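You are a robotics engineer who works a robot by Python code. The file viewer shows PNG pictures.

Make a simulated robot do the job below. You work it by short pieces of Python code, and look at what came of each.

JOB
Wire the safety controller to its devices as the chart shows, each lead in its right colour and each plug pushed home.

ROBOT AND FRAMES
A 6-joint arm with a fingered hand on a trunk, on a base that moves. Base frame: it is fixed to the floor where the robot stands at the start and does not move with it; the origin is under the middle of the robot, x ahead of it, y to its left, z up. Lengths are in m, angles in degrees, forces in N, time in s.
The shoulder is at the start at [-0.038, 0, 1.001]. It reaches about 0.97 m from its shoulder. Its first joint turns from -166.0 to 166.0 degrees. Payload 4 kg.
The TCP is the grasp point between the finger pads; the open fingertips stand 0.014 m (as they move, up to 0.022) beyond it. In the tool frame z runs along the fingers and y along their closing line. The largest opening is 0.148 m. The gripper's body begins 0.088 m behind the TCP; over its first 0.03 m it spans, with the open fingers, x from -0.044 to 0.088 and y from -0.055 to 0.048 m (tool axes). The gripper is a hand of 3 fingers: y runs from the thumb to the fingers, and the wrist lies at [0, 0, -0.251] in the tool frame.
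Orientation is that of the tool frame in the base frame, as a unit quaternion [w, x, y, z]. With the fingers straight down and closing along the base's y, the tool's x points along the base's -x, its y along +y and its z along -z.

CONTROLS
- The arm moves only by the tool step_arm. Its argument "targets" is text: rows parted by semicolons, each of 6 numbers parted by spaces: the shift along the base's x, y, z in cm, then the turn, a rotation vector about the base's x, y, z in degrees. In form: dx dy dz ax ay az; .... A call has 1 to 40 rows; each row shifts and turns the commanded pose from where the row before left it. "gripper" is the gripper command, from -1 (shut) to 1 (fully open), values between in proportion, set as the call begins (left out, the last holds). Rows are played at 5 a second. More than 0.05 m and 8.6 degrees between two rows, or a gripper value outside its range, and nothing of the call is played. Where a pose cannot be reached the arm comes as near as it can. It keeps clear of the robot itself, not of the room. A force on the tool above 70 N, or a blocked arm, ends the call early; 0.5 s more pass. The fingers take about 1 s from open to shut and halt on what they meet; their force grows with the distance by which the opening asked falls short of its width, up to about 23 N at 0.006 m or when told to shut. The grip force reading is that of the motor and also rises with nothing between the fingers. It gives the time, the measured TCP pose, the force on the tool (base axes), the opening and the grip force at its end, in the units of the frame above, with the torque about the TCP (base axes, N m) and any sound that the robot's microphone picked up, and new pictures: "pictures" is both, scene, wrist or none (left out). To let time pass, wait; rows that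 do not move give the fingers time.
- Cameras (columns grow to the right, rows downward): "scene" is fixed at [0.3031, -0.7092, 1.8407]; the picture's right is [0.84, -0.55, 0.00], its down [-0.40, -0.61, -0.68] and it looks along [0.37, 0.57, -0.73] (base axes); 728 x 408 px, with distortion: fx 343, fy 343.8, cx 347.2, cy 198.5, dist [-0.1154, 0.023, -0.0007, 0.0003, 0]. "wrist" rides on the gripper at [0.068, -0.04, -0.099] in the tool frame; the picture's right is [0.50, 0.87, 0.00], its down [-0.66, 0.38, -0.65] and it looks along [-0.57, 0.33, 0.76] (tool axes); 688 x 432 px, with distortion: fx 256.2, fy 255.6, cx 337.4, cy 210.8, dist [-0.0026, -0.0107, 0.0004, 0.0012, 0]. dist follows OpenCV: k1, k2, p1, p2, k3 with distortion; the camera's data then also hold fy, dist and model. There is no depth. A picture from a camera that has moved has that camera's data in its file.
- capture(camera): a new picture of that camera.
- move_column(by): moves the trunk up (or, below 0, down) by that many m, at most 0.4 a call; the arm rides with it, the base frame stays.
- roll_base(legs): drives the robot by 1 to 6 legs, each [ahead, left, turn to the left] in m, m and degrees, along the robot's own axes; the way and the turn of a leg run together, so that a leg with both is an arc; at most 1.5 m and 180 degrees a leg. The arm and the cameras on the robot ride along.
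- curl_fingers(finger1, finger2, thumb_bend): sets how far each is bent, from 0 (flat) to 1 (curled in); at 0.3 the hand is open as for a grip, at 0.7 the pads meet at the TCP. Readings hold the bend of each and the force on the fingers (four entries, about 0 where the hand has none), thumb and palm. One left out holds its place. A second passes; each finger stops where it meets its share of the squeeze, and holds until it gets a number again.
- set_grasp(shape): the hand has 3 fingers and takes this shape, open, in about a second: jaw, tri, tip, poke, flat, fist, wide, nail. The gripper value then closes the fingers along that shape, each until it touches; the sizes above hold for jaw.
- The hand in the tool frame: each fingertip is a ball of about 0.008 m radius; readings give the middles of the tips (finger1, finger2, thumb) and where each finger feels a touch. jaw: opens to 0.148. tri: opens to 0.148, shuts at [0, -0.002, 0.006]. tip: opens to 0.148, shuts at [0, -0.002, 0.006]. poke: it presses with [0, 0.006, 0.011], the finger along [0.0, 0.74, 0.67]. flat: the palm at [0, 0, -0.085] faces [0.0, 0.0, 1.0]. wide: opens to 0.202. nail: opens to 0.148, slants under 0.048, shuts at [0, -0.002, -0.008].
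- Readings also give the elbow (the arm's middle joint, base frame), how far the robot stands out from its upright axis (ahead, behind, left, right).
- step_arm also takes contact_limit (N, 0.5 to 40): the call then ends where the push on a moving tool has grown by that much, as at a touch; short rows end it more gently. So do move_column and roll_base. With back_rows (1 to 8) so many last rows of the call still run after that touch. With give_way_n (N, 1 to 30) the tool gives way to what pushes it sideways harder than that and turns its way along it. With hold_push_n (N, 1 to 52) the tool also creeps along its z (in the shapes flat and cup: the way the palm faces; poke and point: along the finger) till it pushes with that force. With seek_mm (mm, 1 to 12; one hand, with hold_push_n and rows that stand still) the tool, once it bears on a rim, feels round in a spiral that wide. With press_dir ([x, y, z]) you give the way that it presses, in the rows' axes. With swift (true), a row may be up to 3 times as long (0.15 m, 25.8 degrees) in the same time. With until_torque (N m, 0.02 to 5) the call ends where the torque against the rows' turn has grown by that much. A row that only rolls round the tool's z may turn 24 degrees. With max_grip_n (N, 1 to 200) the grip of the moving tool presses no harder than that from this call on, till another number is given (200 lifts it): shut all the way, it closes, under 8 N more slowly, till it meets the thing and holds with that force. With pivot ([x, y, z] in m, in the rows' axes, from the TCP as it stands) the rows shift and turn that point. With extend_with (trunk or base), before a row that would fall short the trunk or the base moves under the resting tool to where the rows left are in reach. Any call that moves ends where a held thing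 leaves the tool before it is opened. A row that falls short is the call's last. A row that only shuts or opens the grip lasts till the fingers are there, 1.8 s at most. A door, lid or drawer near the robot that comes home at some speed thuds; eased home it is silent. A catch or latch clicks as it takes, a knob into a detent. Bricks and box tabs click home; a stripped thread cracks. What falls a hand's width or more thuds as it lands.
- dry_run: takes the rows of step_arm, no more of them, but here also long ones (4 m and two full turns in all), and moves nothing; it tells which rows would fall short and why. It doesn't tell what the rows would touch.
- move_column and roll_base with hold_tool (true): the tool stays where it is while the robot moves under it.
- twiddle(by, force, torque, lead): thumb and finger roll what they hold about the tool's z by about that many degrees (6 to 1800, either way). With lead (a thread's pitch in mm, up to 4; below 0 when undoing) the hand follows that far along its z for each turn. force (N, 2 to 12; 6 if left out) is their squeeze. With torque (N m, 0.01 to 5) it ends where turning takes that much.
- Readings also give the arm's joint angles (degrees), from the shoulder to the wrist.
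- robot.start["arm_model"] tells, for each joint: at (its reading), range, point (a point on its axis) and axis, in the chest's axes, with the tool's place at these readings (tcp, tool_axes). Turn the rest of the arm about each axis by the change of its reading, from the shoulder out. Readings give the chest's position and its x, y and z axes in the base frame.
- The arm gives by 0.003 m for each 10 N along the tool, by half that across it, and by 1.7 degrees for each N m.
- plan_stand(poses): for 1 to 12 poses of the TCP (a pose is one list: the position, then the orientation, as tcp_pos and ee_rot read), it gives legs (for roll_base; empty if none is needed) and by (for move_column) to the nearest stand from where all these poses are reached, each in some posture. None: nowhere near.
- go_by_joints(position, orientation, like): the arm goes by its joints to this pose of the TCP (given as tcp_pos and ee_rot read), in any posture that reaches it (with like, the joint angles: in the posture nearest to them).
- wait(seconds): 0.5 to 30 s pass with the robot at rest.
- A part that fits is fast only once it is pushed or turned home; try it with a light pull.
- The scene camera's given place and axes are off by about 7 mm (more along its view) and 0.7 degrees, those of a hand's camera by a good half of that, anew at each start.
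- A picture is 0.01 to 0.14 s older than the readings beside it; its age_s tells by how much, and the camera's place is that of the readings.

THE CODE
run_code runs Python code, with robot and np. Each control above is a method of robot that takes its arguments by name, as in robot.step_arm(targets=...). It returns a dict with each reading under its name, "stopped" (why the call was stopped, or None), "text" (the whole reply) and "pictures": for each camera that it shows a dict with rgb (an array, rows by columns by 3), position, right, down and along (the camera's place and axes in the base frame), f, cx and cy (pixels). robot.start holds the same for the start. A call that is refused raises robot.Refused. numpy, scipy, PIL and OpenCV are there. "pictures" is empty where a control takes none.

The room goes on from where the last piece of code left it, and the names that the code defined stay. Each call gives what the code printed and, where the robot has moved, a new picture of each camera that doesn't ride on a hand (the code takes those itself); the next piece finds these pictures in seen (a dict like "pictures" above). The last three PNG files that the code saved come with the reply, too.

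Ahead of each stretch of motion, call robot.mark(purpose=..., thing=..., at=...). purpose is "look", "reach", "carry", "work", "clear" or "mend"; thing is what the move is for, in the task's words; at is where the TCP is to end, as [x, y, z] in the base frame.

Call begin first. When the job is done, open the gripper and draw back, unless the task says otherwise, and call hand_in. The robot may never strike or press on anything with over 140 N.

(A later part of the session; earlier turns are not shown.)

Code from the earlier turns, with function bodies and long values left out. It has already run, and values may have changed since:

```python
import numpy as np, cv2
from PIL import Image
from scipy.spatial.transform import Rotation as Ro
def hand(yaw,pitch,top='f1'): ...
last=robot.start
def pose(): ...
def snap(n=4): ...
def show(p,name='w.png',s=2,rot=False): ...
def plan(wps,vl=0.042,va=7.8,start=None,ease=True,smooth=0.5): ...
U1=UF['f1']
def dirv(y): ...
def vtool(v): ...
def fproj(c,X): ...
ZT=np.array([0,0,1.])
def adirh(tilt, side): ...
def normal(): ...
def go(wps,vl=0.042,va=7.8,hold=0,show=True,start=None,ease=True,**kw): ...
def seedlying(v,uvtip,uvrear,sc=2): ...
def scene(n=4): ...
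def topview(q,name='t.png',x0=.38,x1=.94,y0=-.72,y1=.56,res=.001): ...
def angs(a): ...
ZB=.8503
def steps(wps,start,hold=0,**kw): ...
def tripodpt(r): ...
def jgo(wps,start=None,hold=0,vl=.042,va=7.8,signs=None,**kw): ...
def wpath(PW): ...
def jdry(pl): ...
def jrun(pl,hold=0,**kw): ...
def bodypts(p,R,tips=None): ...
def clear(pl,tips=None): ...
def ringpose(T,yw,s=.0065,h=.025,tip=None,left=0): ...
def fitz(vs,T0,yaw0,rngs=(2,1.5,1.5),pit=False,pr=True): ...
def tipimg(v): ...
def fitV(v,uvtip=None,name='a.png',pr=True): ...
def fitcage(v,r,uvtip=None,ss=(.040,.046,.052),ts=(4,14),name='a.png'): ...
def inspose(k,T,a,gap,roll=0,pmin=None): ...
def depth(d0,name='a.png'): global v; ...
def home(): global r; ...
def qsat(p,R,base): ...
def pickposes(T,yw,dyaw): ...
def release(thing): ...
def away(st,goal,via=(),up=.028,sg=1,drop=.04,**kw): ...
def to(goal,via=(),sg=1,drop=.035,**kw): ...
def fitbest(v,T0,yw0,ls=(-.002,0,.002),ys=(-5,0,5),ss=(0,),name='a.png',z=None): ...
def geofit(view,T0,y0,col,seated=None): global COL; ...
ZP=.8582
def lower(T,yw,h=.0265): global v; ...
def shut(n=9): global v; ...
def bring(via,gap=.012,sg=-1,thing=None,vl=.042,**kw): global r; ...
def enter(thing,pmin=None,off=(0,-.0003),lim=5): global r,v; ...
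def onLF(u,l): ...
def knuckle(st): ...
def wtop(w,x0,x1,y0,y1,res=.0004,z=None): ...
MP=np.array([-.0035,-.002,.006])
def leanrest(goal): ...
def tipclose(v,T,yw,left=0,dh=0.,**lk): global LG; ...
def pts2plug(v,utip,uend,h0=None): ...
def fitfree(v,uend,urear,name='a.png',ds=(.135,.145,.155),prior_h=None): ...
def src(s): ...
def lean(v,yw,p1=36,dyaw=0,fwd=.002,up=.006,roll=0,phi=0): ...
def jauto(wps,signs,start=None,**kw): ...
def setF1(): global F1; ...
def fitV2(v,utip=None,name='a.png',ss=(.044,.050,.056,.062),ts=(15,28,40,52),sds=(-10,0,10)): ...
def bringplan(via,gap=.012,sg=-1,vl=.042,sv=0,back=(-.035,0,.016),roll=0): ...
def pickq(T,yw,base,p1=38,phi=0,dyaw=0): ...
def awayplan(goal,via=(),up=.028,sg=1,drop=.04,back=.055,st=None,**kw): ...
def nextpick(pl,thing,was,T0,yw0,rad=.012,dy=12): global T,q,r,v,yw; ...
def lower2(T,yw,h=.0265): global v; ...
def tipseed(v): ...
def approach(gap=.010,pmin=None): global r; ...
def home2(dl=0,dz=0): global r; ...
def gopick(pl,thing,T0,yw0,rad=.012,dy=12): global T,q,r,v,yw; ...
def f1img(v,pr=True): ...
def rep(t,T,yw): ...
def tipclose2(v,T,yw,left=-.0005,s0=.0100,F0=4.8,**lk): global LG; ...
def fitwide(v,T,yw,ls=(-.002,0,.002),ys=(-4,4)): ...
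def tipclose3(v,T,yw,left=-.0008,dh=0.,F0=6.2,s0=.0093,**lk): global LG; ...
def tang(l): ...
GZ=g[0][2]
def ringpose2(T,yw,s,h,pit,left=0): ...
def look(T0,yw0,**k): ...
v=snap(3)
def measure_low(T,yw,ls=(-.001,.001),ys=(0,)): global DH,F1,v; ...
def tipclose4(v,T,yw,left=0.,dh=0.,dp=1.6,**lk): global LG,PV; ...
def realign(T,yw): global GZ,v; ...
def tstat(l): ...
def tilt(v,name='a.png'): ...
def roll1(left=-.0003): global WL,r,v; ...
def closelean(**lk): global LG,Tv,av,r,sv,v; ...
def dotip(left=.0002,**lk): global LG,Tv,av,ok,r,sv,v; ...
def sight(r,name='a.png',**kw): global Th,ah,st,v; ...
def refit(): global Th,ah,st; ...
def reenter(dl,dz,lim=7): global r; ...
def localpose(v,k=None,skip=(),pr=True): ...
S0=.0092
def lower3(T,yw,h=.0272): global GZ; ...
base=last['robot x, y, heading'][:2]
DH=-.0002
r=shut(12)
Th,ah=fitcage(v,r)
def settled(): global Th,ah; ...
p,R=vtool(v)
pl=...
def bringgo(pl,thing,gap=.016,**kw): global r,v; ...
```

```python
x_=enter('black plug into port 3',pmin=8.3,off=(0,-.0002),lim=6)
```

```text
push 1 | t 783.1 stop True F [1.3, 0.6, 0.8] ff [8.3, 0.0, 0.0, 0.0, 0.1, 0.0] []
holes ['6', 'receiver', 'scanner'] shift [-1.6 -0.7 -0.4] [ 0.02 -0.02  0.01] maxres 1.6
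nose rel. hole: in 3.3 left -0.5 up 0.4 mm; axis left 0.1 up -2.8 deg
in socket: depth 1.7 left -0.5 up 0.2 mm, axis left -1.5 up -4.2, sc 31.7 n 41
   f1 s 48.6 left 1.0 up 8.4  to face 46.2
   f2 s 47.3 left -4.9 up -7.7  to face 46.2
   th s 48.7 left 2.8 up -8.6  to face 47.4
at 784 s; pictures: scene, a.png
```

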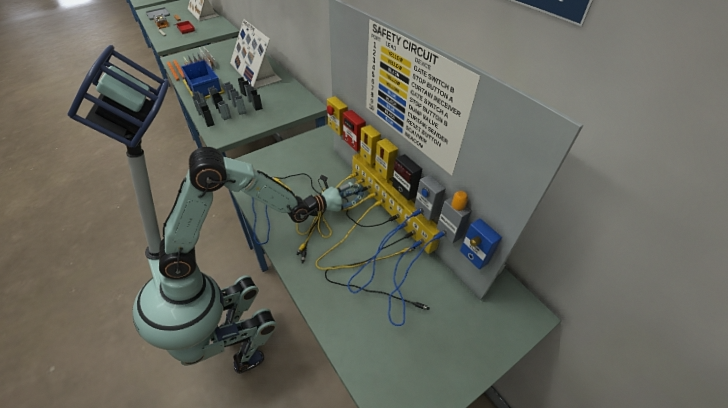

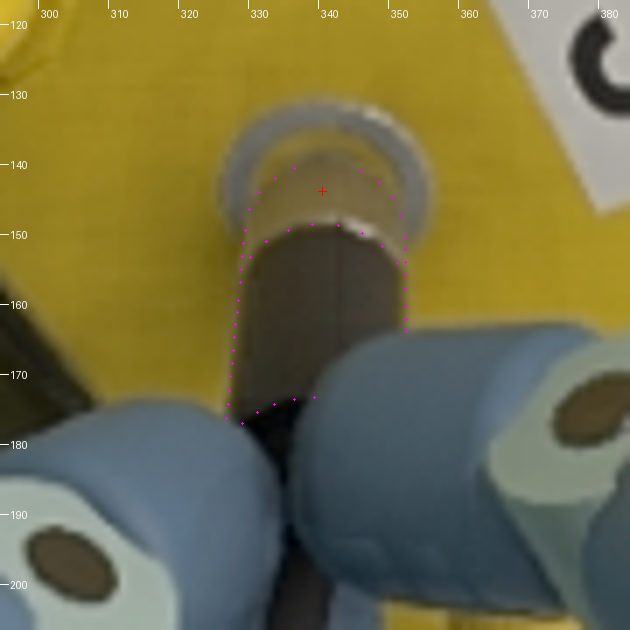

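```python
ok=home2(-.0003,-.0012)
if ok: release('black plug in port 3')
q=scene();topview(q,'t.png');w=snap(2);show(w,'b.png')
```

```text
push 2 | t 786.9 stop False F [-15.7, 0.0, -0.5] ff [14.6, 0.0, 0.0, 0.1, 0.0, 0.1] ['heard: snap']
pull -11.3 mm [6.8, 0.0, -1.4] [7.0, 0.1, 0.0, 0.0, 0.1, 0.0]
holes ['receiver'] shift [-0.8 -0.4  0.7] [ 0.   -0.02 -0.01] maxres 0.8
nose rel. hole: in 7.9 left -0.2 up -1.4 mm; axis left 0.1 up -2.9 deg
in socket: depth 7.5 left -0.5 up 0.2 mm, axis left -1.8 up -1.7, sc 30.4 n 38
   f1 s 49.4 left 1.9 up 7.6  to face 41.5
   f2 s 48.8 left -4.6 up -7.3  to face 41.6
   th s 50.3 left 3.1 up -8.2  to face 42.8
HOLDS
opened [0.55, 0.66, 0.65] [1.1, -1.0, 0.2] [0.0, 0.0, 0.1, 0.1, 0.0, 0.0]
at 790 s; pictures: scene, a.png, t.png, b.png
```

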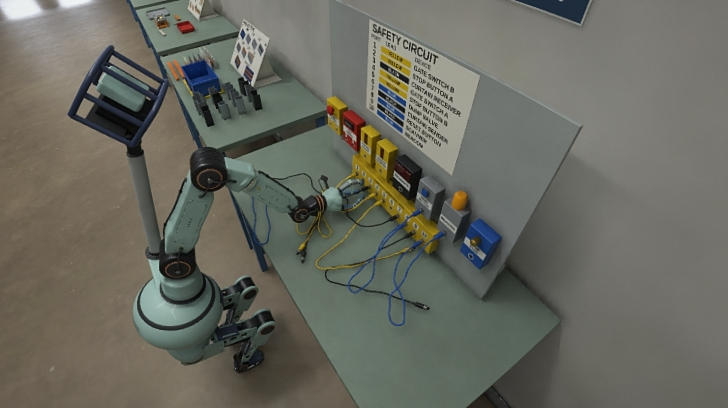

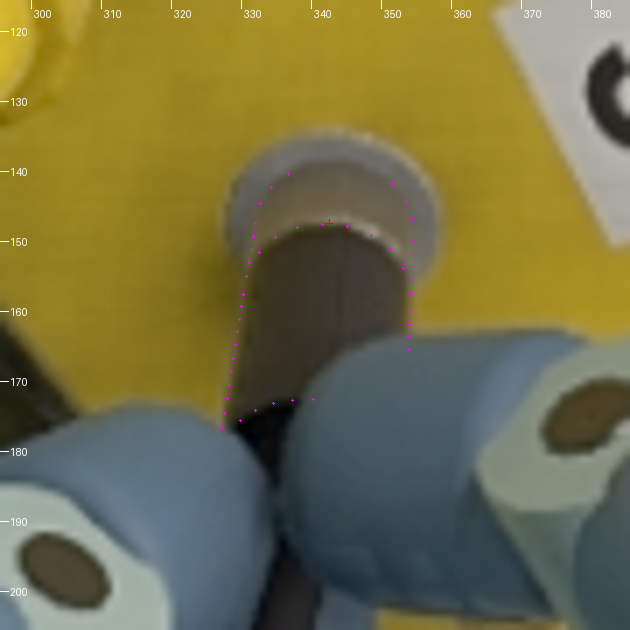

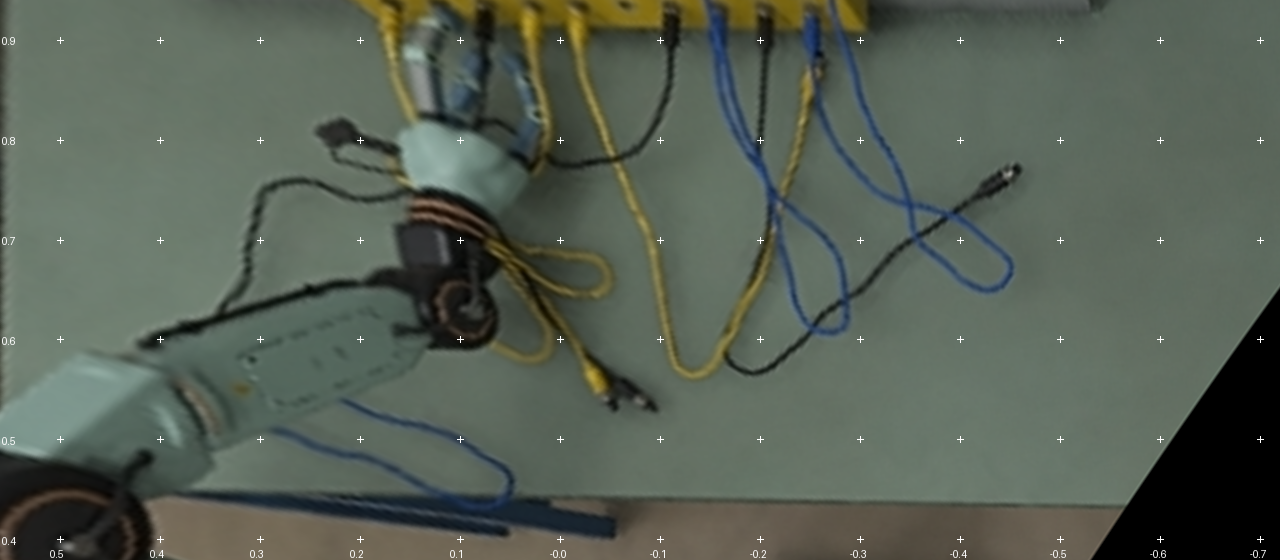

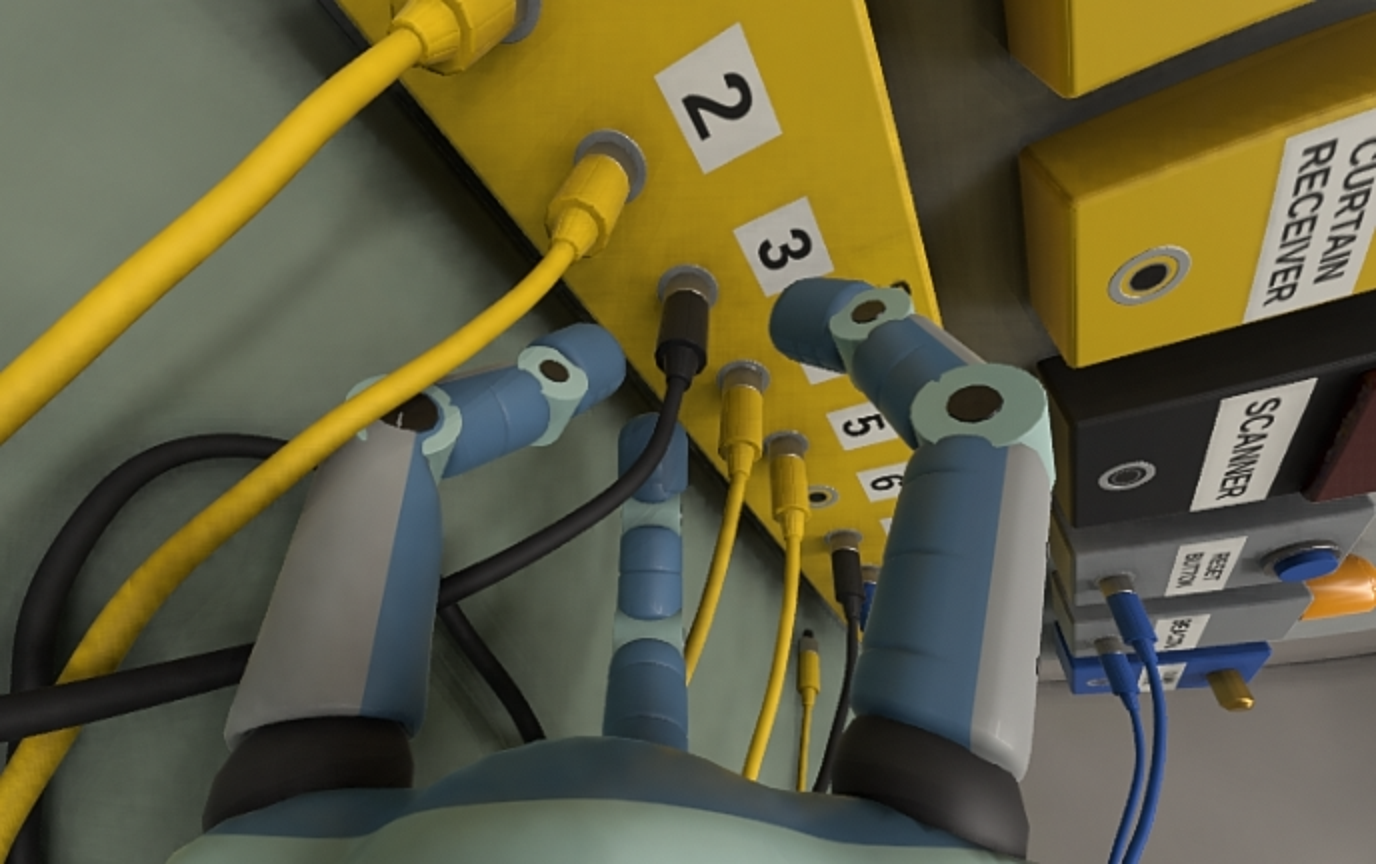

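```python
im=Image.fromarray(q['rgb'][130:260,200:360]).resize((1280,1040),Image.BICUBIC);im.save('a.png')
print(fproj(q,np.array([[.485,.463,ZP],[.47,.42,ZP],[.54,.39,ZP]])))
```

```text
[[230.89069022 174.66244339]
 [231.08337364 181.74946101]
 [249.13997878 179.41478629]]
at 790 s; pictures: a.png
```

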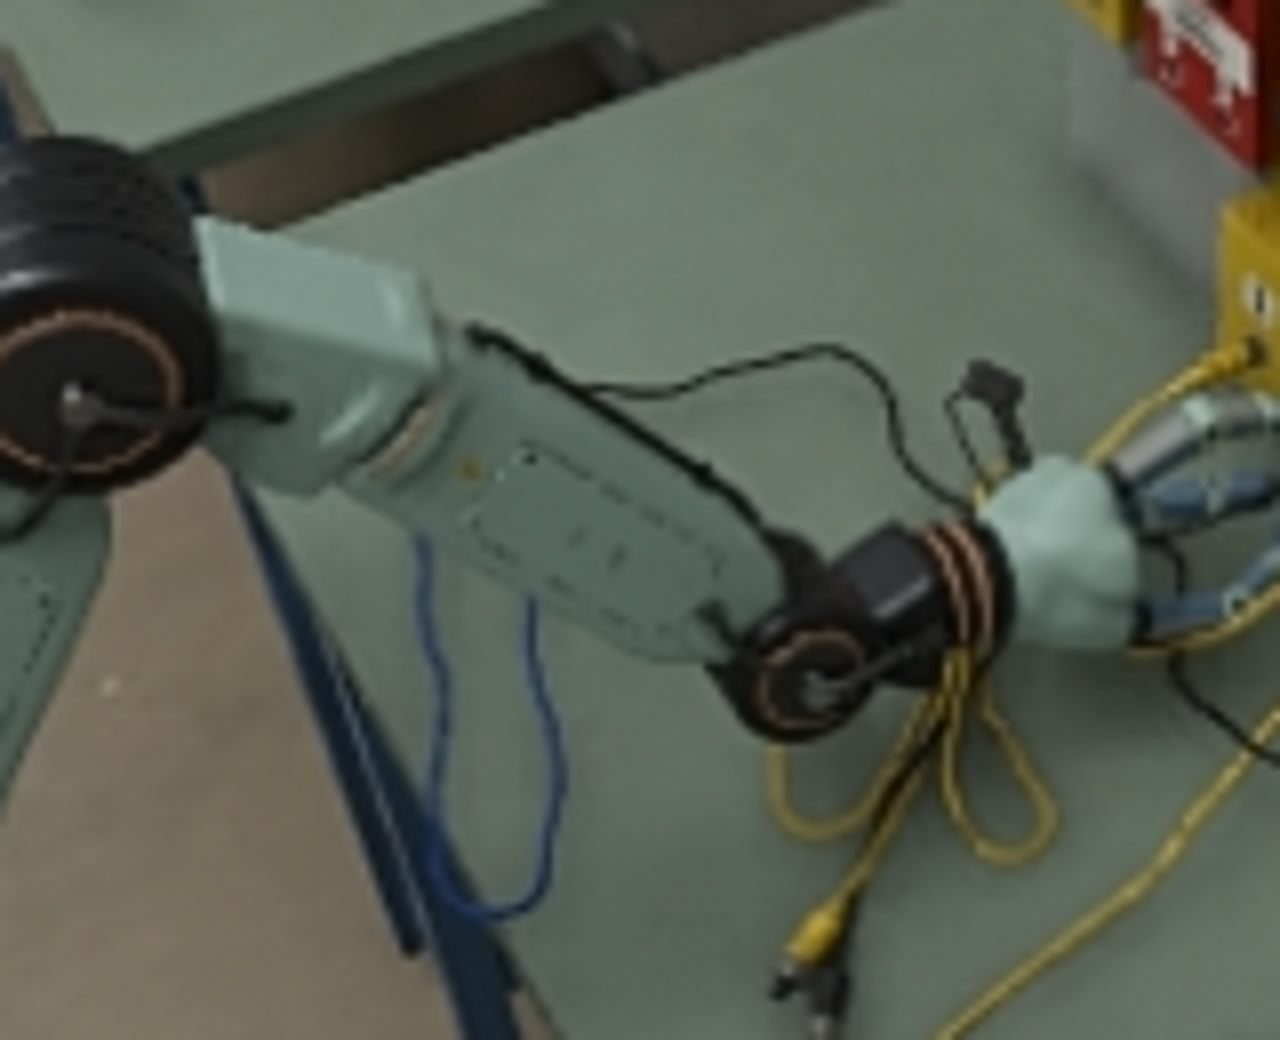

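```python
COL='black';T0=np.array([.51,.42,ZP]);yw0=145
goal=ringpose(T0,yw0,s=.009,h=.085)
def awayplan(goal,via=(),up=.028,sg=1,drop=.04,back=.055,st=None,side=0.,up2=.022,**kw):
    p,R=st or pose();n=normal()
    wps=[(p+[0,0,up]-n*.006,R),(p+[0,side,up+up2]-n*back,None)]+[(np.array(x),None) if not isinstance(x,tuple) else x for x in via]+([(goal[0]+[0,0,drop],None)] if drop else [])+[goal]
    pl=jauto(wps,[0]*(len(wps)-1)+[sg],start=(p,R),**kw)
    if pl: clear(pl);print([np.round(x[0],3).tolist() for x in pl[0]])
    return pl
def runto(pl,goal,sg=1):
    global r
    r=jrun(pl,hold=1)
    if not r['stopped'] and jgo.err>.012 and 'out of reach' in r['text']:
        pl=jauto([(goal[0]+[0,0,.03],None),goal],[0,sg])
        if pl: r=jrun(pl,hold=1)
    return r
pl=awayplan(goal,via=[[.72,.08,1.005],[.62,.29,.99]],drop=0,side=-.012,back=.06)
if pl:
    robot.mark(purpose='reach',thing='black lead',at=list(map(float,goal[0])))
    r=runto(pl,goal);v=snap(3);show(v,'b.png');q=scene();topview(q,'t.png')
```

```text
rows 24 q end [-35.   1.  93.  -1.  77. -50.] J4 [-11, -11, -10, -10, -9, -8, -8, -8, -8, -8, -8, -7, -7, -6, -6, -5, -4, -4, -3, -3, -3, -2, -2, -1] J5 [-44, -38, -31, -24, -17, -10, -3, 3, 8, 14, 20, 25, 30, 35, 40, 45, 49, 54, 58, 62, 67, 71, 75, 77] J6 range -50.0 70.0 pitch [8, 11, 14, 17, 20, 23, 27, 30, 34, 37, 41, 45, 48, 52, 56, 59, 63, 67, 72, 76, 80, 83, 83, 82]
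max x [0.868, 0.849, 0.828, 0.807, 0.787, 0.768, 0.751, 0.738, 0.726, 0.713, 0.7, 0.687, 0.678, 0.67, 0.666, 0.663, 0.659, 0.655, 0.65, 0.645, 0.638, 0.631, 0.623, 0.628] 
lowest mm [44, 60, 70, 81, 93, 105, 113, 115, 117, 119, 119, 118, 117, 117, 116, 115, 111, 105, 98, 91, 85, 78, 71, 68]
[[0.845, 0.031, 0.929], [0.824, 0.027, 0.947], [0.799, 0.026, 0.959], [0.776, 0.034, 0.971], [0.754, 0.051, 0.984], [0.734, 0.07, 0.996], [0.717, 0.091, 1.002], [0.704, 0.114, 1.003], [0.693, 0.137, 1.001], [0.682, 0.159, 0.999], [0.672, 0.181, 0.998], [0.662, 0.202, 0.996], [0.652, 0.222, 0.995], [0.643, 0.242, 0.993], [0.634, 0.262, 0.992], [0.624, 0.28, 0.99], [0.615, 0.297, 0.985], [0.605, 0.312, 0.978], [0.595, 0.327, 0.97], [0.586, 0.341, 0.962], [0.576, 0.355, 0.955], [0.567, 0.369, 0.947], [0.557, 0.383, 0.94], [0.553, 0.39, 0.936]]
moved | t 795.4 None err mm 0.8 deg 0.4 q [-35.2, 0.6, 0.0, 93.2, -1.6, 77.1, -50.4] F [-0.1, 0.5, 0.4] ff [0.0, 0.0, 0.0, 0.1, 0.0, 0.0] []
at 795 s; pictures: scene, b.png, t.png
```

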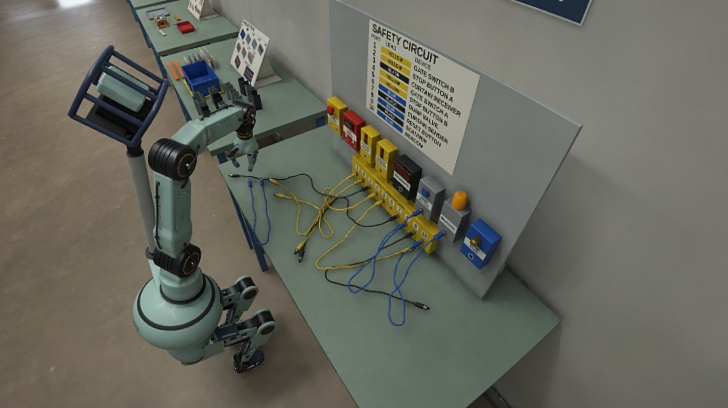

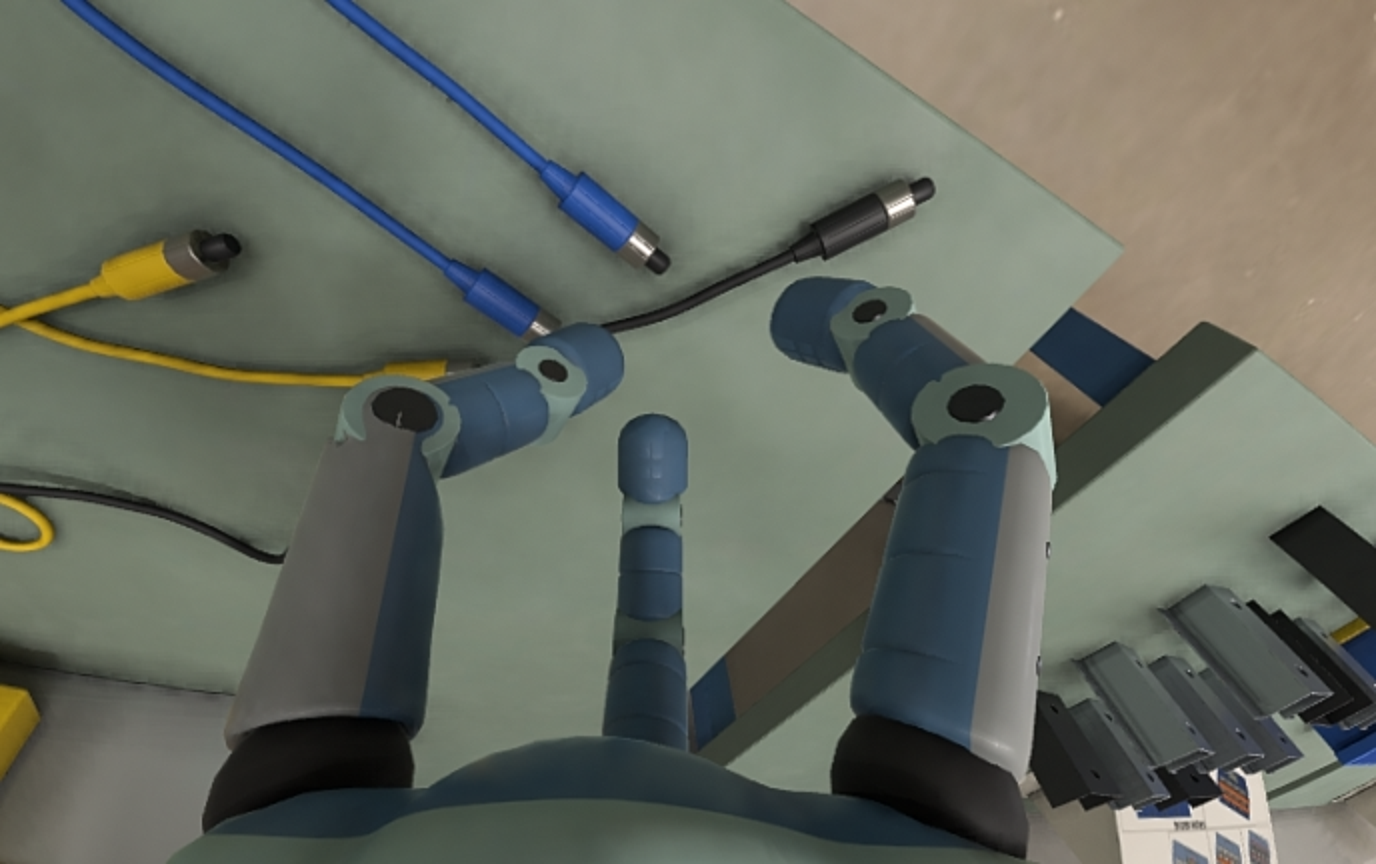

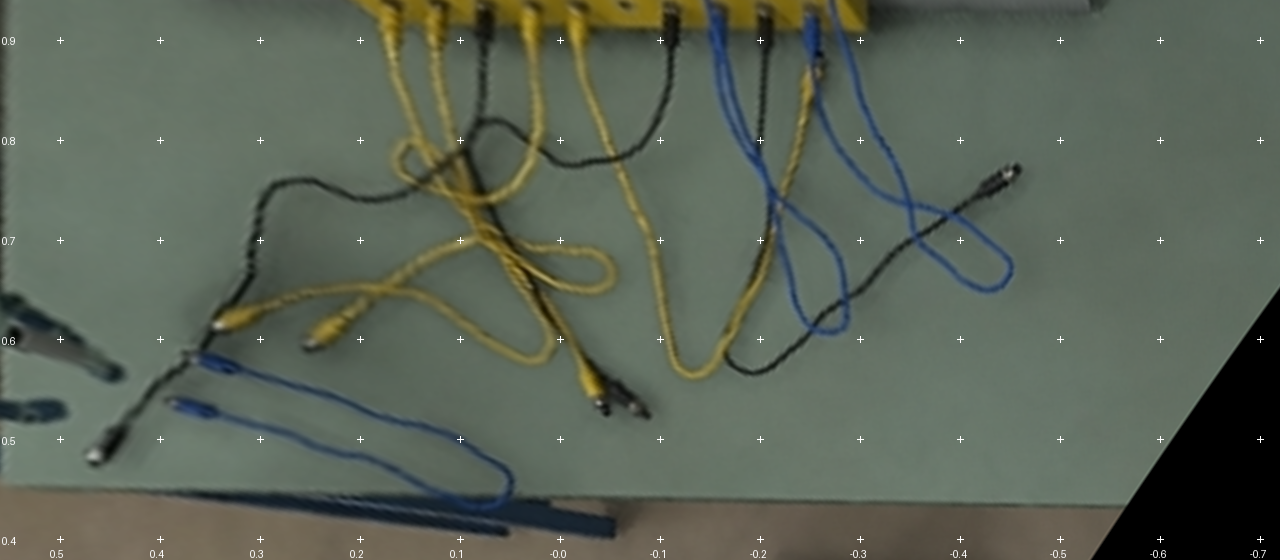

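```python
T,yw=seedlying(v,(933,184),(793,255));T,yw=fitwide(v,T,yw);setF1();F1=U1*.043+ZT*.006
def lower3(T,yw,h=.0272):
    global GZ
    g=ringpose(T,yw,s=S0+.0003,h=h);p,R=vtool(v);d=p-g[0];GZ=g[0][2]
    robot.mark(purpose='reach',thing='%s lead'%COL,at=list(map(float,g[0])))
    if np.linalg.norm(d)>.035:
        a=plan([(g[0]+[d[0]*.12,d[1]*.12,.024],g[1]),(g[0]+[0,0,.011],g[1])],vl=.026,va=6,start=(p,R));pl=(a[0]+[(g[0]+[0,0,.004],g[1]),g],a[1])
        r=steps(pl[0],pl[1],hold=1)
    else: r=go([(g[0]+[d[0]*.25,d[1]*.25,min(.012,d[2]*.7)],g[1]),(g[0]+[0,0,.005],g[1]),g],vl=.012,va=4,start=(p,R),hold=1,show=False)
    return measure_low(T,yw,ls=(-.002,0,.002))
T,yw=lower3(T,yw)
for p1,phi in((35,-6),): print(p1,phi,*pickq(T,yw,base,p1,phi))
```

```text
plug tip [0.4762 0.4711] yaw 142.1 91 90 sc [84, 84, 84, 84, 84, 84]
plug tip [0.4762 0.4711] yaw 142.1 91 88 sc [84, 84, 84, 84, 84]
plug tip [0.4762 0.4709] yaw 142.0 54 53 sc [48, 48, 48, 48, 45, 44]
plug tip [0.4762 0.4709] yaw 142.0 54 52 sc [49, 48, 48, 42, 32]
f1 s 11.1 left 0.1 up 18.6
f2 s 61.8 left -14.8 up 12.4
th s 60.6 left 14.6 up 12.2
tip [0.4755 0.4701 0.8601] yaw 142.1 pitch -0.0 54 53 bias [-0.28]
f1 from picture r 43.5 left 0.6 (reading 41.5 0.5) score 4.4
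z offset -0.6 fitz 1.9 -> dh -0.1 F1 41.9
35 -6 [[-43, 3, 103, -3, 65, -38]] [[-19, 16, 97, 42, 87, -81], [-19, 16, 97, -138, -87, 99]]
at 797 s; pictures: scene, a.png, b.png
```

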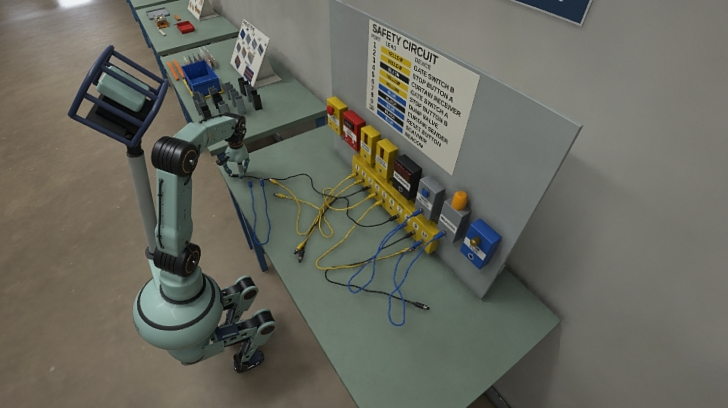

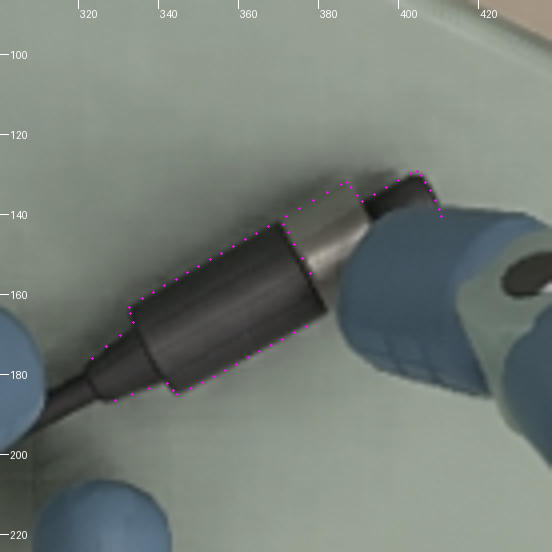

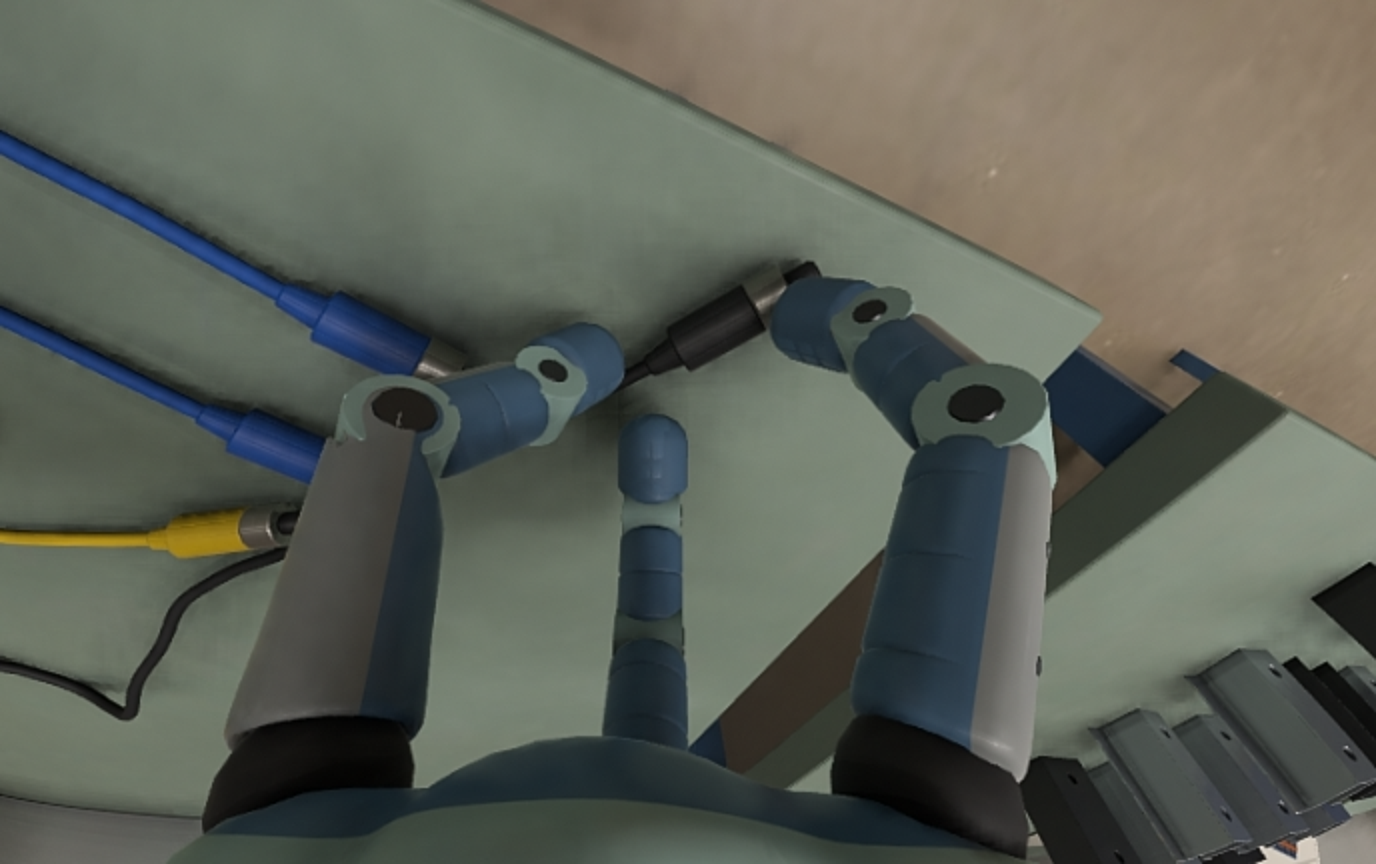

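```python
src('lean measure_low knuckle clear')
print(T,yw,F1,DH,COL)
q=scene();topview(q,'t.png');show(v,'b.png')
for ph in (0,-6): print(ph,pickq(T,yw,(0.195,0.149),35,ph))
```

```text
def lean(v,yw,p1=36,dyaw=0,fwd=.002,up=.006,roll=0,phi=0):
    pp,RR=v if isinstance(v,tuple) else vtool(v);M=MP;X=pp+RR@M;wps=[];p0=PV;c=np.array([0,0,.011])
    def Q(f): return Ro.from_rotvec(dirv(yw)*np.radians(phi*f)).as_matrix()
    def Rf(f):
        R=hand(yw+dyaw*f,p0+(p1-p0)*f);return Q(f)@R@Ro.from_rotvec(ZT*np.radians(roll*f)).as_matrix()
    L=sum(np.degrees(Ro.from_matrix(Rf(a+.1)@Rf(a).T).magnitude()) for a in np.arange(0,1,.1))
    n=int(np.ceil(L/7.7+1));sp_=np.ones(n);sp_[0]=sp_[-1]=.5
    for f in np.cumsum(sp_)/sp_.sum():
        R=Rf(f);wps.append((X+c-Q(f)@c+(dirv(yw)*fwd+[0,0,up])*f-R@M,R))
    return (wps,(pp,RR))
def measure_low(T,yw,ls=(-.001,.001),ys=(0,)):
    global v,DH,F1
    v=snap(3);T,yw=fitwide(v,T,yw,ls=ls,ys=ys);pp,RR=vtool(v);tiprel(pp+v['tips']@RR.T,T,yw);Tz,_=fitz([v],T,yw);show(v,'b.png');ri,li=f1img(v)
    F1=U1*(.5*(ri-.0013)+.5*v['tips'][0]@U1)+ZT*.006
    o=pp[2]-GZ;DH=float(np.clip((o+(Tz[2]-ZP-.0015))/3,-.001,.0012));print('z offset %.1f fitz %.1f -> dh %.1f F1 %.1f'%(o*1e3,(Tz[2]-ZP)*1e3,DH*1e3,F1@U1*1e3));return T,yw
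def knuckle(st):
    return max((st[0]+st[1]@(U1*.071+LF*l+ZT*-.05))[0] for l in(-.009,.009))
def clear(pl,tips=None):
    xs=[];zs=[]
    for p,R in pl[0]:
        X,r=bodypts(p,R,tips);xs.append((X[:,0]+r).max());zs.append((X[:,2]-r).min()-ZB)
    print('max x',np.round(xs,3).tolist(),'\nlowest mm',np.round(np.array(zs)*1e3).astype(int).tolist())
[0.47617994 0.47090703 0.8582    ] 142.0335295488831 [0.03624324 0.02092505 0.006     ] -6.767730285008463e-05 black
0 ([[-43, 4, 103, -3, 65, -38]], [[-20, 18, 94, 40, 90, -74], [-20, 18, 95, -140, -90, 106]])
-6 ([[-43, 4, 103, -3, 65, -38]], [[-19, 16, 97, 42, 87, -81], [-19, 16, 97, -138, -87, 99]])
at 797 s; pictures: t.png, b.png
```

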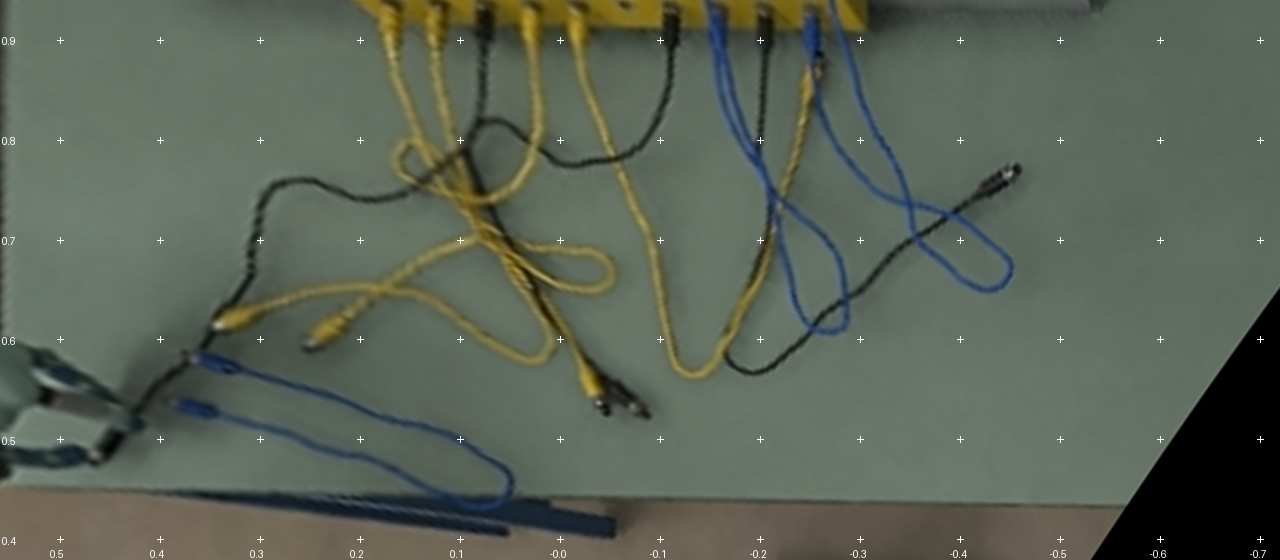

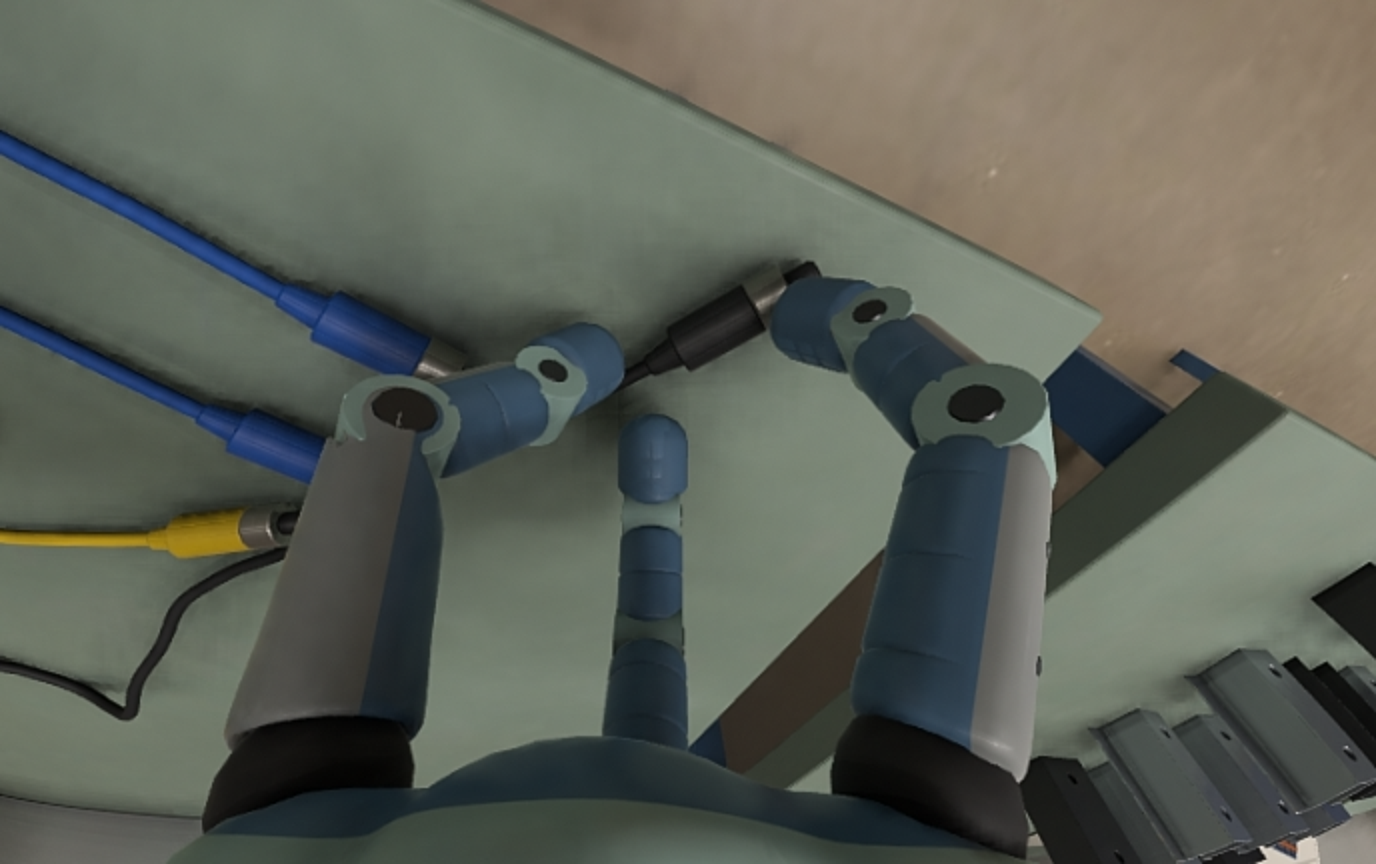

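```python
F1=U1*.0429+ZT*.006
dotip(left=0.,p1=35,phi=-2,up=.008,fwd=0.)
```

```text
n 13 q end [-19.  17.  95.  40.  90. -77.] min [-43.   3.  95.  -3.  65. -77.] max [-19.  17. 102.  40.  90. -39.] maxstep [4. 3. 1. 8. 4. 7.] err 0.000
dry: every row is in reach
moved | t 800.4 stopped in row 2: the held thing left the tool; the commanded pose is now the measured one err mm 10.4 deg 46.7 q [-42.0, 3.9, 0.0, 102.0, -1.1, 65.5, -40.5] F [0.9, -0.4, -0.5] ff [0.0, 0.0, 0.1, 0.0, 0.0, 0.1] []
moved | t 802.6 None err mm 1.9 deg 0.1 q [-19.3, 17.2, 0.0, 94.9, 40.6, 89.6, -76.5] F [-0.2, -0.3, -0.4] ff [0.0, 0.0, 0.0, 0.1, 0.1, 0.0] []
798.3 [7.1, 0.0, 0.1, 0.0, 0.1, 0.0] h [19.1 12.9 12.8] s 1.8 l 5.1 back 25 left -37 d 5.9
799.4 [2.2, 0.0, 0.0, 0.0, 0.0, 0.0] h [18.2 12.8 12.6] s -0.1 l 0.2 back 21 left -12 d 5.7
True
in V: s 50.5 left 1.1 above 11.0 tilt 48.4 side -0.4 low 25.8 world pitch 13 sc [85, 81, 56, 49, 38]
at 803 s; pictures: scene, b.png, a.png
```

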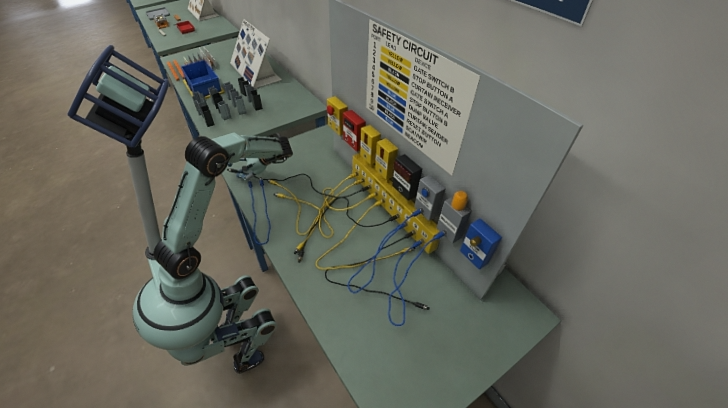

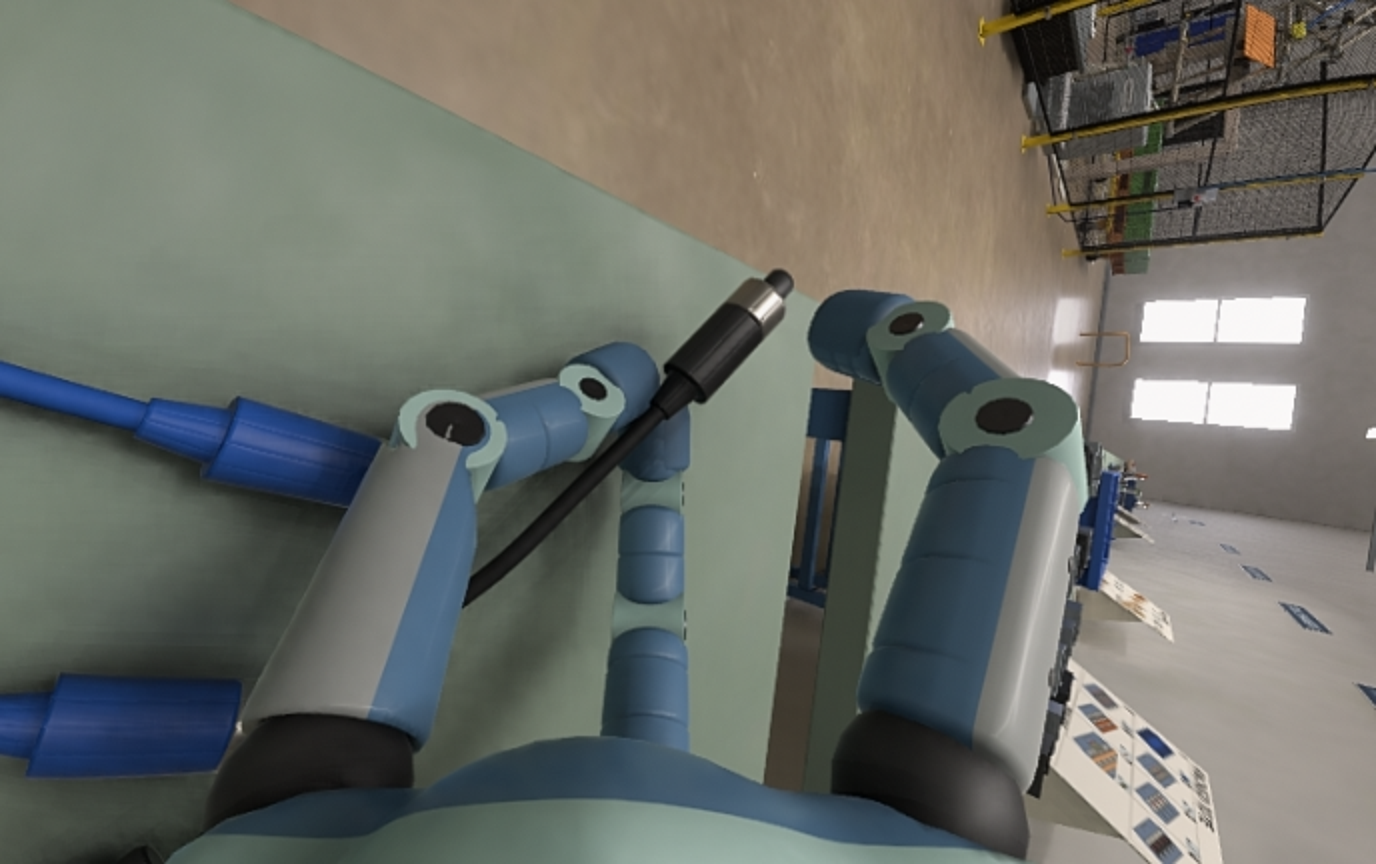

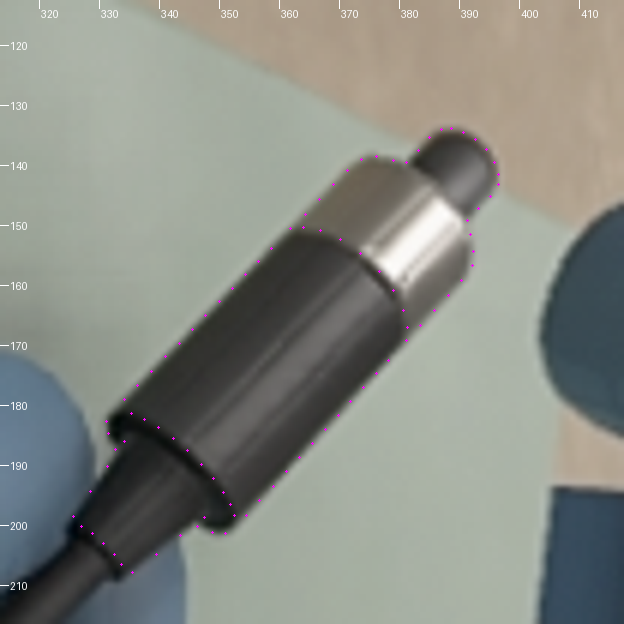

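```python
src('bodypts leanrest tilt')
p,R=vtool(v);X,rr=bodypts(p,R,v['tips'])
i=np.argsort(X[:,2]-rr)[:12]
for j in i: print(X[j].round(3),round(rr[j],3),round((X[j,2]-rr[j]-ZB)*1e3,1))
print(MP,(p+R@MP).round(4))
```

```text
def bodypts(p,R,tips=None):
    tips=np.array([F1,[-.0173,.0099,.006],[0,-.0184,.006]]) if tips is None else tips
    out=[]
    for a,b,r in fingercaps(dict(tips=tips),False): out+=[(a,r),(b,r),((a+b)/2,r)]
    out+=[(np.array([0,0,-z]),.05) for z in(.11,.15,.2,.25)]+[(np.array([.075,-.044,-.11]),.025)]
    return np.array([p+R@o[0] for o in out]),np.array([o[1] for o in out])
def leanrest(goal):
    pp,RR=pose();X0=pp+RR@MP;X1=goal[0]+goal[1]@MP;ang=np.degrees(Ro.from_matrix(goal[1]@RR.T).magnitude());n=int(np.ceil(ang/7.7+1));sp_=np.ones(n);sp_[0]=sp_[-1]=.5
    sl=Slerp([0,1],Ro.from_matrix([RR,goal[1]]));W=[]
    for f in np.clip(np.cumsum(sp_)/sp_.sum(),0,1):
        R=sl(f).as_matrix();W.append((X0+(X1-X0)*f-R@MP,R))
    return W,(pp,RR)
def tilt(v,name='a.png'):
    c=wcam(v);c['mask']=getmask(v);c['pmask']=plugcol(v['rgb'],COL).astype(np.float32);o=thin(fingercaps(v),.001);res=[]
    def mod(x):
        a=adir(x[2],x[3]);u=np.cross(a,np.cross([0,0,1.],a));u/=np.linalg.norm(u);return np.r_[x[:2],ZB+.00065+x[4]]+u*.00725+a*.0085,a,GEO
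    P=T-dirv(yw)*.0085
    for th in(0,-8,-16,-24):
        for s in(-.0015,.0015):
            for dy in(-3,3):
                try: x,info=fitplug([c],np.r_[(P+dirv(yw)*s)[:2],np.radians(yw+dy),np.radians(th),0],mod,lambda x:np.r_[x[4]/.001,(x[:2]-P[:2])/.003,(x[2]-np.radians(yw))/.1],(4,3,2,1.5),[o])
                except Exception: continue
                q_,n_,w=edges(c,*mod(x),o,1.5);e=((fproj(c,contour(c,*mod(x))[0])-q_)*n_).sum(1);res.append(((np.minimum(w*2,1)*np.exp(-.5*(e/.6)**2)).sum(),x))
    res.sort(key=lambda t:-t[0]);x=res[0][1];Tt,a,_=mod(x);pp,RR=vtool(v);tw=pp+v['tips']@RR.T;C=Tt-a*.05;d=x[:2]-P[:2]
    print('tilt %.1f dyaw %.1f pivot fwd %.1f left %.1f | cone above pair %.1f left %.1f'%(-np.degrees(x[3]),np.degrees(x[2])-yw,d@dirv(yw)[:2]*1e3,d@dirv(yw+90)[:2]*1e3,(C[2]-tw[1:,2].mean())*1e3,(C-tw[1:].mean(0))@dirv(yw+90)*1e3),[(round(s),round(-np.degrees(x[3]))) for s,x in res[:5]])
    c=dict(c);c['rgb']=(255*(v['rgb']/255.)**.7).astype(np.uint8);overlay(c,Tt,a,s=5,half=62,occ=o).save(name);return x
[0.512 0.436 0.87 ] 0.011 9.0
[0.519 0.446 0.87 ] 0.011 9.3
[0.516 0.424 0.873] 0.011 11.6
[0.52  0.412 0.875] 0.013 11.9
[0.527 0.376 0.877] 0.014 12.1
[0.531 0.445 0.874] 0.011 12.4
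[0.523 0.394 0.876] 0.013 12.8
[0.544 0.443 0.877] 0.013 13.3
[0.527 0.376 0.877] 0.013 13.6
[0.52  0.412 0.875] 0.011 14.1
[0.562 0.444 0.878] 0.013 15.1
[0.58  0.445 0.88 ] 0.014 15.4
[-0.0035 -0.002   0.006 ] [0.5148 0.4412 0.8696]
at 803 s; pictures: none, as the robot has not moved
```

```python
p,R=vtool(v);X0=p+R@MP
R2=Ro.from_rotvec(dirv(yw)*np.radians(1.)).as_matrix()@hand(yw,27.5)
g=(X0+[0,0,.007]-R2@MP,R2)
X,rr=bodypts(*g,v['tips']);i=np.argsort(X[:,2]-rr)[:10]
for j in i: print(X[j].round(3),round(rr[j],3),round((X[j,2]-rr[j]-ZB)*1e3,1))
print(np.degrees(Ro.from_matrix(R2@R.T).magnitude()),qsat(*g,(0.195,0.149)))
```

```text
[0.581 0.445 0.878] 0.014 13.5
[0.581 0.445 0.878] 0.013 15.0
[0.528 0.376 0.88 ] 0.014 15.0
[0.563 0.444 0.879] 0.013 15.7
[0.519 0.446 0.877] 0.011 16.0
[0.512 0.436 0.877] 0.011 16.3
[0.545 0.443 0.88 ] 0.013 16.3
[0.528 0.376 0.88 ] 0.013 16.5
[0.524 0.394 0.88 ] 0.013 16.9
[0.52  0.412 0.88 ] 0.013 17.2
8.067539812021796 [[-18, 21, 92, 44, 96, -75], [-18, 21, 92, -136, -96, 105]]
at 803 s; pictures: none, as the robot has not moved
```

```python
R2=Ro.from_rotvec(dirv(yw)*np.radians(1.)).as_matrix()@hand(yw,26.5)
g=(X0+[0,0,.006]-R2@MP,R2)
robot.mark(purpose='reach',thing='black lead',at=list(map(float,g[0])))
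r=jrun(leanrest(g),hold=1)
v=snap(3);show(v,'b.png');Tv,av,sv=fitV2(v,ss=(.046,.053),ts=(28,40),sds=(-6,6))
```

```text
moved | t 803.7 None err mm 1.5 deg 0.3 q [-17.7, 21.5, 0.0, 91.9, 44.4, 96.8, -75.4] F [-0.5, -0.1, -0.3] ff [0.0, 0.0, 0.1, 0.0, 0.0, 0.0] []
in V: s 49.4 left 1.3 above 10.9 tilt 44.2 side 0.1 low 31.7 world pitch 18 sc [84, 82, 82, 52, 48]
at 804 s; pictures: scene, b.png, a.png
```

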